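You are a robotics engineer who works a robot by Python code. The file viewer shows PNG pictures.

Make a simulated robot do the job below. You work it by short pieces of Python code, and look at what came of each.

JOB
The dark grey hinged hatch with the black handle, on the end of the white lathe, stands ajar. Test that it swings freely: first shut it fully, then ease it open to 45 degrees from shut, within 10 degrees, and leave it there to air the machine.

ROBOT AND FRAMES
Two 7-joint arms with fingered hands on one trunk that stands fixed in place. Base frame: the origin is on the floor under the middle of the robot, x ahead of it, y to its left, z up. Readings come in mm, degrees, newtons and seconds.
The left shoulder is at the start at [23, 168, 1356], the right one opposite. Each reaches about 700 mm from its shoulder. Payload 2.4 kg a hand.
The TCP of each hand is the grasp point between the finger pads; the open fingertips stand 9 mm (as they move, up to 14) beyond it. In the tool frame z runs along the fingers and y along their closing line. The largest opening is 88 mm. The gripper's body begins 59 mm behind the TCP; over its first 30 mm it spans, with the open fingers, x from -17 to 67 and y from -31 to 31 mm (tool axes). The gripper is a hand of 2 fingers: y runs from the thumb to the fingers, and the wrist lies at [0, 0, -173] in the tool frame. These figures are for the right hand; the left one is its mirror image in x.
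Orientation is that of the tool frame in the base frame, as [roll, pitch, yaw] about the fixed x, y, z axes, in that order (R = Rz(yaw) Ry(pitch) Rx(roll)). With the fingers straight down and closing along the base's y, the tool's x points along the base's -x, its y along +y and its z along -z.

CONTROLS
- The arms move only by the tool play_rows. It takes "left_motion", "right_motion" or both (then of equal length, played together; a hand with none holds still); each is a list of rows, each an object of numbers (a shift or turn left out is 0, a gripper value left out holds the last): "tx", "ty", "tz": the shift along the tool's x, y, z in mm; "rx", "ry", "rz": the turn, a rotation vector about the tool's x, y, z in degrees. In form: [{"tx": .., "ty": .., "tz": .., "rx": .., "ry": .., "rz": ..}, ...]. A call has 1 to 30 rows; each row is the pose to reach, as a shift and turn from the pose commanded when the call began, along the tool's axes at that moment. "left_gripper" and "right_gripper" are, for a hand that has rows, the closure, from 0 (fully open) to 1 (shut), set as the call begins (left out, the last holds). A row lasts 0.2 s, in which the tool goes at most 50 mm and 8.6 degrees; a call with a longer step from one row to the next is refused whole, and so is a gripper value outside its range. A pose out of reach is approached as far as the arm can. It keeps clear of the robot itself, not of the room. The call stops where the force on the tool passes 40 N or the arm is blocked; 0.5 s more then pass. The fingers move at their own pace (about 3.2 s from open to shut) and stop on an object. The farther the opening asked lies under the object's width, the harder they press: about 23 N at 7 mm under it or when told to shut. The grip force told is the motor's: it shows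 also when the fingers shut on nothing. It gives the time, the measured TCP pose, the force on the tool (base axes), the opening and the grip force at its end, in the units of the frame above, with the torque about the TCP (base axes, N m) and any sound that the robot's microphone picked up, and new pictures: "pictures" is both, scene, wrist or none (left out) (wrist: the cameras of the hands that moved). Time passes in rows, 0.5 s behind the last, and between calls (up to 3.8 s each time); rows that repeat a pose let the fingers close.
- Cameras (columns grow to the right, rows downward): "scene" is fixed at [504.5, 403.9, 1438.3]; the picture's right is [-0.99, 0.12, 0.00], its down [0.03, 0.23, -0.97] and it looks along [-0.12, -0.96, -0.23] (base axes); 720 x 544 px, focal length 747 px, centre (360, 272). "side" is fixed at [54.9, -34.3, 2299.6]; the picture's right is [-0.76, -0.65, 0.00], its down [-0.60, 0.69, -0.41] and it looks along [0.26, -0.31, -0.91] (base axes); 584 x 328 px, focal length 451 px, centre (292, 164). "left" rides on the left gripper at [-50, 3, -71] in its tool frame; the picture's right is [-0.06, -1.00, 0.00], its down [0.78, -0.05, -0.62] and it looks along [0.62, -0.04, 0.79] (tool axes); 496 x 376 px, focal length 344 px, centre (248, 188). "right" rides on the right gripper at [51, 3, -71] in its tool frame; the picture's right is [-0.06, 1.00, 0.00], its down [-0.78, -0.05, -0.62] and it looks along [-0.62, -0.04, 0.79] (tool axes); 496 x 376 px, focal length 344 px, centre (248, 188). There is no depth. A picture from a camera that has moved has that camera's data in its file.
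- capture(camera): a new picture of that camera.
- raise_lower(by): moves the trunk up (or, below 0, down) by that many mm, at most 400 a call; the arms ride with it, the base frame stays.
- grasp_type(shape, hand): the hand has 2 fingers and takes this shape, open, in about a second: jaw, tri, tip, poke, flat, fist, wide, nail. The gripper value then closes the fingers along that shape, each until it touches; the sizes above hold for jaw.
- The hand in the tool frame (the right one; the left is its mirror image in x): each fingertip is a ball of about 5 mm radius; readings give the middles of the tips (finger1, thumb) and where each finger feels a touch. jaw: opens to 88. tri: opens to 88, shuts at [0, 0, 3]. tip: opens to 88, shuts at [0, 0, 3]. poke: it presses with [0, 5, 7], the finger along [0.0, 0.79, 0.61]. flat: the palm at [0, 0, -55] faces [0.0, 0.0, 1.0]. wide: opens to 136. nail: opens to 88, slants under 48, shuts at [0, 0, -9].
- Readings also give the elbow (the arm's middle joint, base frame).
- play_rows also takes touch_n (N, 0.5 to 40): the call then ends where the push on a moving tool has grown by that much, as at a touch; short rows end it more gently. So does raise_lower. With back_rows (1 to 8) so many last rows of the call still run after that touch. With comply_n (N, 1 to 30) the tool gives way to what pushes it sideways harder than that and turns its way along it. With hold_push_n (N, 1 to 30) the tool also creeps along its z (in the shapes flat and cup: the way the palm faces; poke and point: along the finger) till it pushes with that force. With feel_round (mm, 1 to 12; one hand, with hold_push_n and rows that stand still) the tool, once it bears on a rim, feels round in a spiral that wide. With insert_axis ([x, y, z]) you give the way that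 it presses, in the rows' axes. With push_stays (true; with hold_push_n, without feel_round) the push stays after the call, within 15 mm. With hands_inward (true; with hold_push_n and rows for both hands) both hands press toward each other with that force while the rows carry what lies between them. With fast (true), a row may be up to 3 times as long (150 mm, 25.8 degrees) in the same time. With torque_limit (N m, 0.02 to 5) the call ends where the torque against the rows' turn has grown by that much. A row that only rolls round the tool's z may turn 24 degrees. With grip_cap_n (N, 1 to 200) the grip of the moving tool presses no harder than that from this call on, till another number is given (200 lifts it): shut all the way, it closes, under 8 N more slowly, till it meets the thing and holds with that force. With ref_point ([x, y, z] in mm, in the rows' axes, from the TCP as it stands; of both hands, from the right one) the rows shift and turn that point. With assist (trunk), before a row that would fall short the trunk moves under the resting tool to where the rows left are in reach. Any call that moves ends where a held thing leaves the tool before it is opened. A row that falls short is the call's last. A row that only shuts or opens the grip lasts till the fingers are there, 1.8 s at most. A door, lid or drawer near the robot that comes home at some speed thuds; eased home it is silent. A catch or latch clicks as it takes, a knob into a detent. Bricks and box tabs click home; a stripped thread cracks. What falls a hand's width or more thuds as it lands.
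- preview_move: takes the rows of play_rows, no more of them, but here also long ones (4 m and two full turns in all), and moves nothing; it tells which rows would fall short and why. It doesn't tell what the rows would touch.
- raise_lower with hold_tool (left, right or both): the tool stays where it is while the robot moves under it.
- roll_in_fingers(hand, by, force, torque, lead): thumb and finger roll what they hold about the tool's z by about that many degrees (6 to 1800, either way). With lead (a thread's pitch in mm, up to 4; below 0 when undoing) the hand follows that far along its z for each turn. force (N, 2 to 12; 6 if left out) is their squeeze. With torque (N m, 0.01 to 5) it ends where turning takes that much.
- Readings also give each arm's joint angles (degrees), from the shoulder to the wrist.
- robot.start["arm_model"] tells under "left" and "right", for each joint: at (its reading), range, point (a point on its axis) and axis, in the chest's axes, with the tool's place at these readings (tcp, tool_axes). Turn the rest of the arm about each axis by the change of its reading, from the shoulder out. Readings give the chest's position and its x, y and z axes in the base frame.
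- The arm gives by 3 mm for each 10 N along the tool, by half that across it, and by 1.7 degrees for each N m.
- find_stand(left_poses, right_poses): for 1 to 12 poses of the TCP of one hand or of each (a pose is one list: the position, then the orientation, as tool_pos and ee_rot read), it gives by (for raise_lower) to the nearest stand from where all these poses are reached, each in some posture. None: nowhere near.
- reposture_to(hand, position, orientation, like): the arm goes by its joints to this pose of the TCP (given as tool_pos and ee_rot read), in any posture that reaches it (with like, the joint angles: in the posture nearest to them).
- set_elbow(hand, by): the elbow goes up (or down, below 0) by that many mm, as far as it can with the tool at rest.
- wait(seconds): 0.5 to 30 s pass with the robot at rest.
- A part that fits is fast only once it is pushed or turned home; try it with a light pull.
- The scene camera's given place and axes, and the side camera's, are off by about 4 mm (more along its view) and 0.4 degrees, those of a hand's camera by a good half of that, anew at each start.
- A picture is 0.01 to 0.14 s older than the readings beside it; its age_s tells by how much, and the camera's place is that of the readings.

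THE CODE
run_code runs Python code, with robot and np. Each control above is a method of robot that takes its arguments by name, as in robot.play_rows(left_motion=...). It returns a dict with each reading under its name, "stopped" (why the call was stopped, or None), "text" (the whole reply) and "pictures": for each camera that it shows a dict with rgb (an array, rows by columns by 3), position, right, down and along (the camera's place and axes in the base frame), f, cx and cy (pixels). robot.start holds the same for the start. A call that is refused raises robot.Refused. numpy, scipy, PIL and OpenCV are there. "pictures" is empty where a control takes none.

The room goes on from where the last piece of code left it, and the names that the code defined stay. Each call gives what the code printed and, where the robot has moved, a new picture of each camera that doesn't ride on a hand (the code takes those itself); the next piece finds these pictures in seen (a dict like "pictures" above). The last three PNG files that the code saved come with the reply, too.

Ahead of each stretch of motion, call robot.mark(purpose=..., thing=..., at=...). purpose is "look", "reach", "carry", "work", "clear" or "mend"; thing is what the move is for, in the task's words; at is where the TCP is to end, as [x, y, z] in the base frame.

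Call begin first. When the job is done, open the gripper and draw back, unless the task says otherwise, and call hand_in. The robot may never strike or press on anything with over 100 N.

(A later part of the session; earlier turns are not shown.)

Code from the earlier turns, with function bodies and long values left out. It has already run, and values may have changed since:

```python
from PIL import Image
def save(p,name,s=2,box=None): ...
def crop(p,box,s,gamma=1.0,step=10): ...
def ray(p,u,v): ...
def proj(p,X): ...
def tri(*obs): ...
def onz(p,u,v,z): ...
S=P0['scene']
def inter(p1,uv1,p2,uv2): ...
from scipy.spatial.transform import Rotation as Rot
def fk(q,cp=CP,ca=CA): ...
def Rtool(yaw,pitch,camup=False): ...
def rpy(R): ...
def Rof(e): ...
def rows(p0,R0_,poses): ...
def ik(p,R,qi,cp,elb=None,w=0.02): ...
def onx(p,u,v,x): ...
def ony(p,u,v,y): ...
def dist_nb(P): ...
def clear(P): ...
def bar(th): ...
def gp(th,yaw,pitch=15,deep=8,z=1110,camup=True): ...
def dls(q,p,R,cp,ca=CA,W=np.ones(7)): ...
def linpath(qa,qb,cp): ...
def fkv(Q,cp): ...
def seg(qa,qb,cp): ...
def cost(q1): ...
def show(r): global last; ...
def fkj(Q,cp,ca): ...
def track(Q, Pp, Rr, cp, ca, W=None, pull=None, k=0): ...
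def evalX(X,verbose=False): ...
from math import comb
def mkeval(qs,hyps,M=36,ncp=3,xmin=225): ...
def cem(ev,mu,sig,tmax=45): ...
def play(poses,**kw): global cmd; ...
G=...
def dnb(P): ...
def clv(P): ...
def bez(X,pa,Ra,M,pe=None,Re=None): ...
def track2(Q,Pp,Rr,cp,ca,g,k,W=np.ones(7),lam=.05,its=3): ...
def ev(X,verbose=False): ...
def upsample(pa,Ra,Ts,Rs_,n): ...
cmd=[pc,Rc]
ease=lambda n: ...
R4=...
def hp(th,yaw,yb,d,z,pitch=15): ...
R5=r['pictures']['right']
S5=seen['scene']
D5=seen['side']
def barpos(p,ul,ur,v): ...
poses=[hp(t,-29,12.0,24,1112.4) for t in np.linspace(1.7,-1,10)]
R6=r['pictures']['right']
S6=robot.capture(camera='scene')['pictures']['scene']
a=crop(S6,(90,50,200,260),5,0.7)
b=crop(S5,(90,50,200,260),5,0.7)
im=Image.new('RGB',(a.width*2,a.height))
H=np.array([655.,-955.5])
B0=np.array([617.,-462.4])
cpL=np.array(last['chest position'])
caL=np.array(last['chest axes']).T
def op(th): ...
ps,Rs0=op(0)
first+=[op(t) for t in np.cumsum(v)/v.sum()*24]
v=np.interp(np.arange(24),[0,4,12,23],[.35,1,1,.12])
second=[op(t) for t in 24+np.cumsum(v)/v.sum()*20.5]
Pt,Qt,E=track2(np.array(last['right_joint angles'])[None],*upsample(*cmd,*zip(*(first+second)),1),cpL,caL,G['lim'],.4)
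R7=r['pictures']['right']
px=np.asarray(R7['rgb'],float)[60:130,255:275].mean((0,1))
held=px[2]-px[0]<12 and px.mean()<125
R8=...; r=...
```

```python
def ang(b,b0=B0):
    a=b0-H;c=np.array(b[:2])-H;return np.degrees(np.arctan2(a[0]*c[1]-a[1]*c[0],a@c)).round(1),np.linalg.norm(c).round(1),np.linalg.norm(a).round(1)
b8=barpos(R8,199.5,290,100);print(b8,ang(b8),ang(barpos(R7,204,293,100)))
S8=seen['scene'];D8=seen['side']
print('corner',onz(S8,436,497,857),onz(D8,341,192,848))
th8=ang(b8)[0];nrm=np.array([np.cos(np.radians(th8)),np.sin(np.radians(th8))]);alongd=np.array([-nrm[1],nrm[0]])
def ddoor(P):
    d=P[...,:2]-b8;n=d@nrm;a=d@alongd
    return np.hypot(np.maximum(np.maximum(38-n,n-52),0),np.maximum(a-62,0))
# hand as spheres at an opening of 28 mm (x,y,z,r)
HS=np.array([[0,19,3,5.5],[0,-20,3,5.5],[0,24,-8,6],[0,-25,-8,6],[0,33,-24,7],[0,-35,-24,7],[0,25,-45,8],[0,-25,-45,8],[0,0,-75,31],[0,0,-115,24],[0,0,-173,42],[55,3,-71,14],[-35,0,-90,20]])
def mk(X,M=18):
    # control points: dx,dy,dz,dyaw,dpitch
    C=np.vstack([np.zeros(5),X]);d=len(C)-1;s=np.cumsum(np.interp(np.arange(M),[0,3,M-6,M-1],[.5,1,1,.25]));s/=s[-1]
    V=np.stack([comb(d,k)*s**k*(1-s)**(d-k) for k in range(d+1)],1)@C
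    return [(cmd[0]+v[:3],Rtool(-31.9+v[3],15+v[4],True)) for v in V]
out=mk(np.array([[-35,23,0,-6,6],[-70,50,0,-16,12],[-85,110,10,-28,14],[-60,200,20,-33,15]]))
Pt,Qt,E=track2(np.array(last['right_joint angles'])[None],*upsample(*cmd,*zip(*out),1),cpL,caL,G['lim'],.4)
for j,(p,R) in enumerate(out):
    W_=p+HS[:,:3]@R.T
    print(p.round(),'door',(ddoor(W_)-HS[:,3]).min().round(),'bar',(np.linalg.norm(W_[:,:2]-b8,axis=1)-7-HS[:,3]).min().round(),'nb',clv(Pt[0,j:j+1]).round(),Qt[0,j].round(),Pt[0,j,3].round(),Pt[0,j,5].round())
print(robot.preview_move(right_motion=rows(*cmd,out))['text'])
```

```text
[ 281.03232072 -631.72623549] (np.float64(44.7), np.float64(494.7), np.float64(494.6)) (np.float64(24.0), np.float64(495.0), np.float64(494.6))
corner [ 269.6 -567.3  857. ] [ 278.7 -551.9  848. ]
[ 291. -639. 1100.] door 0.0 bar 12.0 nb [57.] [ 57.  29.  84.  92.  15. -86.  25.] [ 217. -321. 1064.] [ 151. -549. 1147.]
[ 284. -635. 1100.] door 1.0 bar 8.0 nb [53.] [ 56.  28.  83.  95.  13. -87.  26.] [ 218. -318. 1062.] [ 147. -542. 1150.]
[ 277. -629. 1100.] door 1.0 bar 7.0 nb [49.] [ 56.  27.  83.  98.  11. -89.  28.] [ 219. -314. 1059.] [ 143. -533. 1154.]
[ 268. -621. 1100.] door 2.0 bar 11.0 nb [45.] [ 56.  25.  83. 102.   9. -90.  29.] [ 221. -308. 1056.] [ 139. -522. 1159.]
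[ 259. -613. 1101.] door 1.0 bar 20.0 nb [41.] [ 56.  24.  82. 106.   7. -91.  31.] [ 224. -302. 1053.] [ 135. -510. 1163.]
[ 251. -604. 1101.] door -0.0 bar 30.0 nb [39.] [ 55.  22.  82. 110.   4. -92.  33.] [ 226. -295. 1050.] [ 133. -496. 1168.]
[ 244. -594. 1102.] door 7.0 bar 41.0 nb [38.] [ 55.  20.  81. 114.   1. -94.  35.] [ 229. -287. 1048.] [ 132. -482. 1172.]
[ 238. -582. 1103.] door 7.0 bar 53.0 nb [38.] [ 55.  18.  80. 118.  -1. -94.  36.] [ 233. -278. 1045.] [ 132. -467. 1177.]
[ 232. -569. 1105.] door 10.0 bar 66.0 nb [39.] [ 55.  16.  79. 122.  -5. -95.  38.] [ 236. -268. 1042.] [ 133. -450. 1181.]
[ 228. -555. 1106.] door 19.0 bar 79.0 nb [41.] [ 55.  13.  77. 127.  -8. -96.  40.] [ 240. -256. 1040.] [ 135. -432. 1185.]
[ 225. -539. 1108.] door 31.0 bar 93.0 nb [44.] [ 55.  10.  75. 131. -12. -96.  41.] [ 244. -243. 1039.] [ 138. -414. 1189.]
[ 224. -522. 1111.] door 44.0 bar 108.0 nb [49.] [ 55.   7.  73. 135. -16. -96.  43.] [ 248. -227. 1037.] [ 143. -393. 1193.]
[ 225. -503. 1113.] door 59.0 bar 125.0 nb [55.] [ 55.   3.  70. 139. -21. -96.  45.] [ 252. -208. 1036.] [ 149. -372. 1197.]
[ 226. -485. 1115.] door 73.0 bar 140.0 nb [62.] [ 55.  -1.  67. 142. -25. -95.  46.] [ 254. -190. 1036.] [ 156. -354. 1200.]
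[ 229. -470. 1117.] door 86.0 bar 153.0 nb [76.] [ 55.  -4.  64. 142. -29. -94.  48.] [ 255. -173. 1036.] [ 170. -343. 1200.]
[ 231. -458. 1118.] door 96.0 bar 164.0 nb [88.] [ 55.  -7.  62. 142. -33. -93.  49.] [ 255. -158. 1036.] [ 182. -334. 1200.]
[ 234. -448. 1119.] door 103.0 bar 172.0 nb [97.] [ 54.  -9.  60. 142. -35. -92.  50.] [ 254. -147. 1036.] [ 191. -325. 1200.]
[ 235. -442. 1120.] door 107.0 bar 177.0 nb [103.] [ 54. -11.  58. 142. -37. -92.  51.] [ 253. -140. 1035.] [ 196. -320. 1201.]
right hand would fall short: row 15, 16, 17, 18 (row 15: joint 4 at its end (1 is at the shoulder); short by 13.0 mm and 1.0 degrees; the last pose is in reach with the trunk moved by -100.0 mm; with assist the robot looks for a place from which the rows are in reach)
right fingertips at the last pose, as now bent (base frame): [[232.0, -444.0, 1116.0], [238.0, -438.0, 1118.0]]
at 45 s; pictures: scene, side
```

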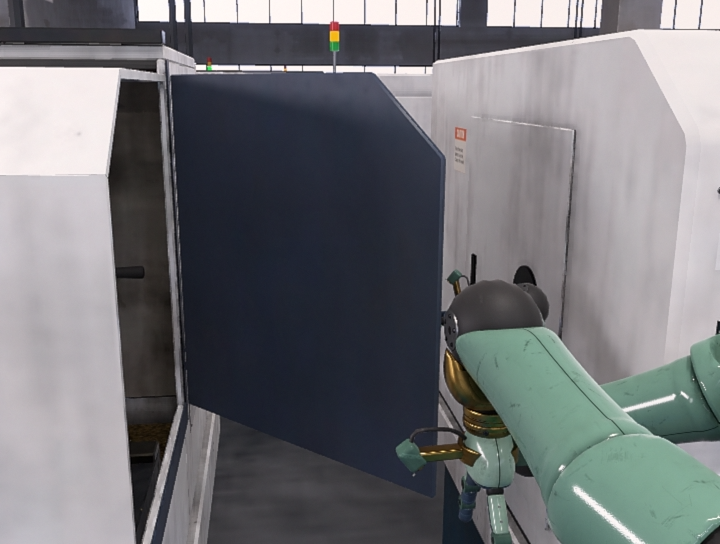

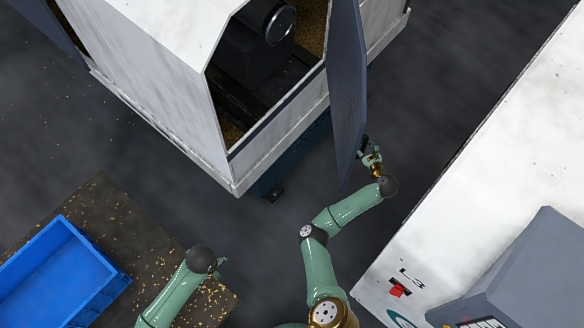

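```python
HS[:6,1]=[17,-18,22,-23,31,-33]
out=mk(np.array([[-38,17,0,-5,8],[-88,30,0,-17,18],[-85,100,2,-26,22],[-52,168,5,-30,23]]),20)
Pt,Qt,E=track2(np.array(last['right_joint angles'])[None],*upsample(*cmd,*zip(*out),1),cpL,caL,G['lim'],.4)
for j,(p,R) in enumerate(out):
    W_=p+HS[:,:3]@R.T
    print(j,p.round(),'door',(ddoor(W_)-HS[:,3]).min().round(),'bar',(np.linalg.norm(W_[:,:2]-b8,axis=1)-7-HS[:,3]).min().round(),'nb',clv(Pt[0,j:j+1]).round(),Qt[0,j].round(),Pt[0,j,3].round(),Pt[0,j,5].round())
print(robot.preview_move(right_motion=rows(*cmd,out))['text'])
```

```text
0 [ 291. -640. 1100.] door 3.0 bar 9.0 nb [57.] [ 57.  29.  84.  91.  15. -86.  25.] [ 216. -323. 1065.] [ 151. -551. 1148.]
1 [ 285. -637. 1100.] door 5.0 bar 5.0 nb [53.] [ 56.  29.  83.  93.  13. -88.  26.] [ 216. -322. 1063.] [ 147. -546. 1152.]
2 [ 277. -634. 1100.] door 7.0 bar 1.0 nb [48.] [ 56.  28.  83.  96.  11. -89.  28.] [ 216. -320. 1062.] [ 142. -540. 1156.]
3 [ 267. -629. 1100.] door 10.0 bar 3.0 nb [44.] [ 56.  28.  82.  99.   9. -91.  29.] [ 217. -318. 1060.] [ 138. -533. 1162.]
4 [ 258. -624. 1100.] door 12.0 bar 9.0 nb [40.] [ 55.  27.  82. 102.   6. -92.  31.] [ 217. -315. 1058.] [ 134. -525. 1168.]
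5 [ 250. -618. 1100.] door 13.0 bar 18.0 nb [37.] [ 55.  26.  81. 104.   4. -94.  33.] [ 218. -312. 1056.] [ 131. -516. 1173.]
6 [ 242. -612. 1100.] door 13.0 bar 28.0 nb [35.] [ 55.  25.  80. 107.   1. -95.  35.] [ 219. -308. 1053.] [ 129. -507. 1178.]
7 [ 236. -604. 1101.] door 14.0 bar 37.0 nb [34.] [ 54.  24.  79. 111.  -2. -97.  36.] [ 221. -304. 1051.] [ 128. -496. 1183.]
8 [ 230. -595. 1101.] door 18.0 bar 47.0 nb [34.] [ 54.  23.  78. 114.  -4. -98.  38.] [ 223. -298. 1049.] [ 128. -485. 1188.]
9 [ 226. -585. 1101.] door 20.0 bar 57.0 nb [36.] [ 54.  22.  77. 117.  -7. -99.  40.] [ 226. -292. 1047.] [ 130. -473. 1192.]
10 [ 223. -573. 1101.] door 20.0 bar 67.0 nb [38.] [  54.   20.   76.  120.  -10. -100.   41.] [ 229. -284. 1045.] [ 132. -460. 1196.]
11 [ 222. -561. 1102.] door 23.0 bar 78.0 nb [42.] [  54.   18.   74.  123.  -14. -101.   42.] [ 233. -275. 1043.] [ 136. -446. 1199.]
12 [ 222. -548. 1102.] door 29.0 bar 89.0 nb [47.] [  54.   15.   73.  126.  -17. -102.   44.] [ 238. -264. 1042.] [ 141. -432. 1202.]
13 [ 224. -533. 1103.] door 37.0 bar 99.0 nb [53.] [  55.   12.   71.  129.  -21. -102.   45.] [ 242. -251. 1041.] [ 147. -416. 1205.]
14 [ 227. -518. 1103.] door 45.0 bar 110.0 nb [61.] [  55.    9.   69.  132.  -24. -102.   46.] [ 247. -237. 1040.] [ 155. -400. 1207.]
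15 [ 231. -505. 1104.] door 54.0 bar 120.0 nb [67.] [  55.    6.   67.  134.  -28. -102.   47.] [ 251. -223. 1040.] [ 161. -386. 1209.]
16 [ 235. -494. 1104.] door 63.0 bar 129.0 nb [74.] [  56.    4.   65.  136.  -30. -101.   48.] [ 255. -210. 1041.] [ 168. -374. 1210.]
17 [ 239. -485. 1105.] door 69.0 bar 135.0 nb [79.] [  56.    1.   64.  137.  -33. -100.   49.] [ 257. -199. 1042.] [ 173. -365. 1211.]
18 [ 241. -478. 1105.] door 73.0 bar 141.0 nb [83.] [ 57.  -0.  63. 138. -35. -99.  49.] [ 259. -190. 1044.] [ 177. -358. 1211.]
19 [ 243. -474. 1105.] door 75.0 bar 144.0 nb [85.] [ 57.  -2.  62. 138. -36. -99.  49.] [ 261. -184. 1045.] [ 179. -354. 1212.]
every row is in reach
right fingertips at the last pose, as now bent (base frame): [[240.0, -476.0, 1101.0], [245.0, -469.0, 1103.0]]
at 45 s; pictures: scene, side
```

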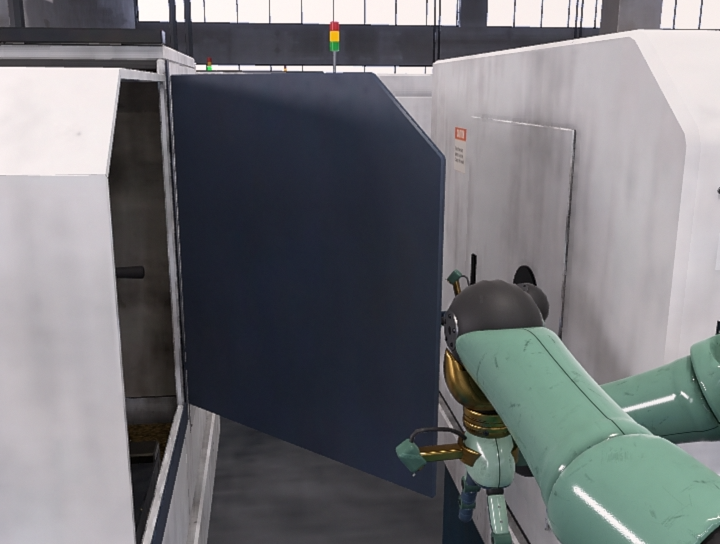

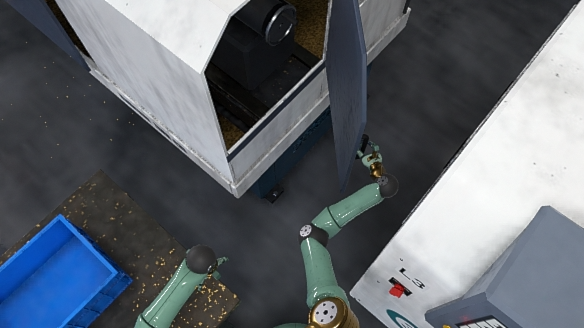

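```python
out=mk(np.array([[-36,22,0,-5,7],[-88,29,0,-17,17],[-85,100,2,-26,21],[-52,168,5,-30,22]]),20)
robot.mark(purpose='clear',thing='black handle of the hatch',at=out[-1][0].round().tolist())
r=play([(cmd[0],cmd[1])],right_gripper=0.71)
if r['stopped'] is None and r['right_width']>21:
    r=play(out[:12])
    if r['stopped'] is None and r['right_elbow'][0]>180 and 'leant' not in r['text']:
        a=out[11];b=out[-1];rv=Rot.from_matrix(b[1]@a[1].T).as_rotvec()
        r=play([(a[0]+s*(b[0]-a[0]),Rot.from_rotvec(rv*s).as_matrix()@a[1]) for s in ease(9)],right_gripper=0.0,pictures='wrist')
        R9=r['pictures']['right'];crop(R9,(0,0,496,376),2,0.8,20).save('a.png')
```

```text
stopped None
clock 46.0
right_tool_pos [293.7, -638.2, 1098.0]
right_ee_rot [-178.5, -75.0, -33.2]
right_wrist_force [0.0, 0.0, 0.1]
right_torque [0.02, 0.02, 0.0]
right_width 25.9
right_grasp_force 0.1
right_fingertips [[0.4, 18.2, 3.5], [0.3, -18.3, 3.1]]
right_joint angles [56.7, 28.4, 84.3, 92.3, 15.9, -87.2, 24.5]
right_elbow [214.8, -320.1, 1065.4]
left_tool_pos [352.3, -68.5, 1103.6]
chest position [18.0, -2.7, 1194.8]
chest axes [[0.9984, 0.0001, -0.0571], [0.0, 1.0, 0.0018], [0.0571, -0.0018, 0.9984]]
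left_mean force [-0.08, 0.06, -0.14]
right_mean force [0.04, 0.04, -0.05]
right joints allow a turn about the tool's z of [230.0, -290.0]
stopped None
clock 49.4
right_tool_pos [220.9, -556.4, 1102.1]
right_ee_rot [-179.2, -56.9, -54.0]
right_wrist_force [-0.3, -0.3, 0.7]
right_torque [0.01, 0.02, -0.01]
right_width 24.3
right_grasp_force 0.0
right_fingertips [[0.4, 18.2, 3.5], [0.3, -18.3, 3.1]]
right_joint angles [54.5, 16.5, 75.8, 125.2, -12.5, -101.1, 41.3]
right_elbow [231.7, -269.6, 1046.6]
left_tool_pos [352.3, -68.4, 1103.6]
chest position [17.8, -0.8, 1195.8]
chest axes [[0.9984, 0.0001, -0.0566], [0.0, 1.0, 0.0014], [0.0566, -0.0014, 0.9984]]
right joints allow a turn about the tool's z of [240.0, -310.0]
stopped None
clock 51.7
right_tool_pos [244.9, -471.3, 1103.3]
right_ee_rot [-179.8, -52.8, -62.2]
right_wrist_force [0.1, -0.1, 0.9]
right_torque [0.01, 0.0, 0.01]
right_width 87.6
right_grasp_force 0.0
right_fingertips [[0.1, 50.4, 3.8], [0.6, -50.4, 3.5]]
right_joint angles [53.5, -1.4, 61.1, 140.1, -33.5, -99.7, 51.9]
right_elbow [251.7, -185.1, 1031.5]
left_tool_pos [352.3, -68.4, 1103.6]
chest position [17.9, -0.3, 1195.8]
chest axes [[0.9984, 0.0001, -0.0567], [0.0, 1.0, 0.001], [0.0567, -0.001, 0.9984]]
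right joints allow a turn about the tool's z of [120.0, -340.0]
at 52 s; pictures: scene, side, a.png
```

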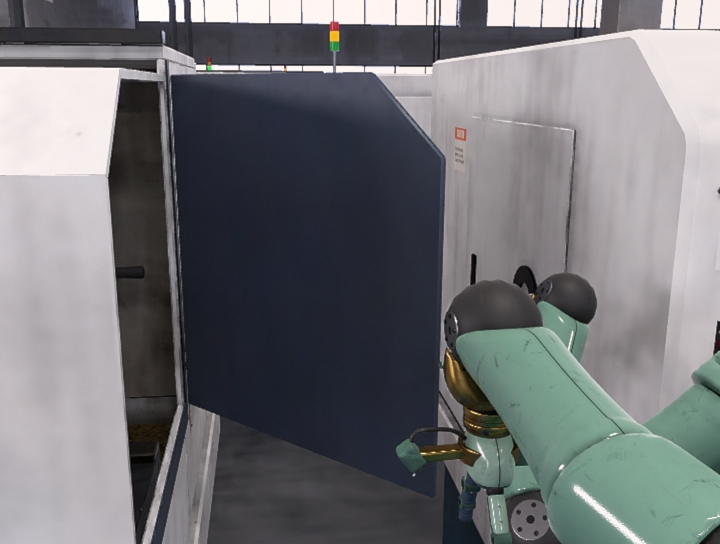

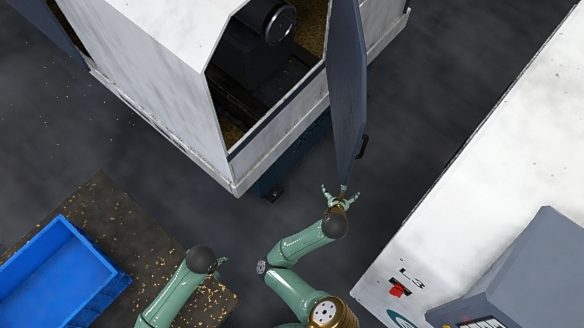

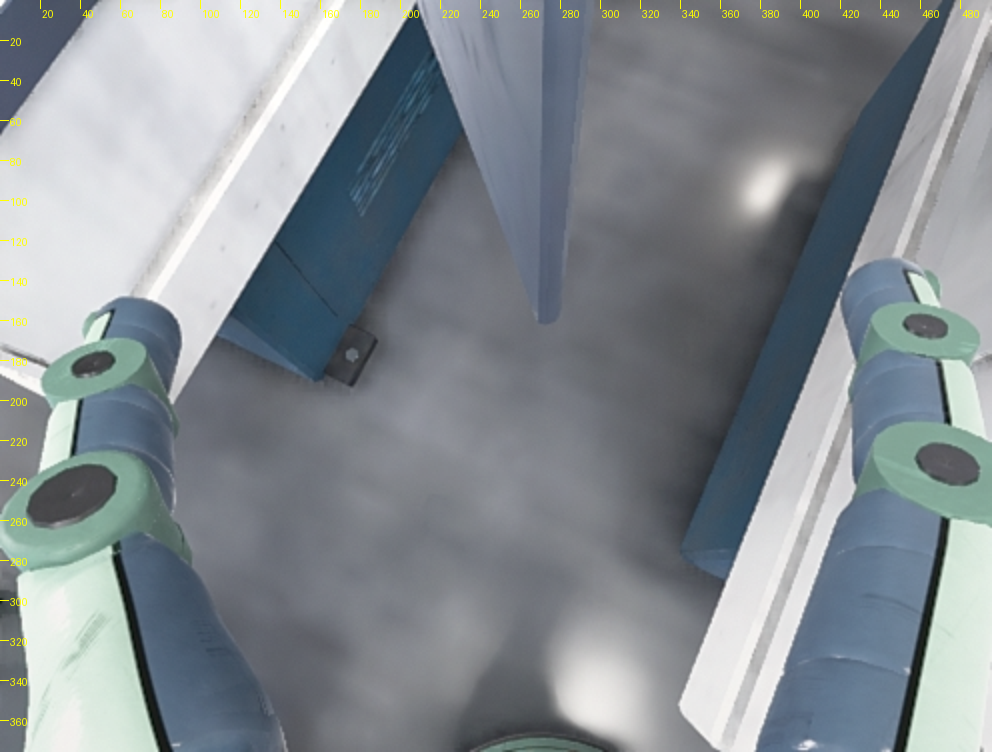

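```python
a,b=onz(R9,268,160,847),onz(R9,209,2,847);print(a,b,np.degrees(np.arctan2(b[0]-a[0],a[1]-b[1]))+.35)
S9=robot.capture(camera='scene')['pictures']['scene']
for p in (S8,seen['scene'],S9):
    g=np.asarray(p['rgb'],float)[190:230,435:455].mean((0,2));print(435+np.interp((g[0]+g[-1])/2,np.maximum.accumulate(g),np.arange(20)))
pc=np.array(last['right_tool_pos']);Rc=Rof(last['right_ee_rot'])
print([ddoor(pc+Rc@t).round() for t in last['right_fingertips']])
```

```text
[ 276.1 -557.4  847. ] [ 424.3 -708.6  847. ] 44.77591320534215
443.56199344714605
443.56408716540835
443.5668214654283
[np.float64(89.0), np.float64(102.0)]
at 52 s; pictures: none, as the robot has not moved
```

Request:
hand_in()

```text
Handed in.
```

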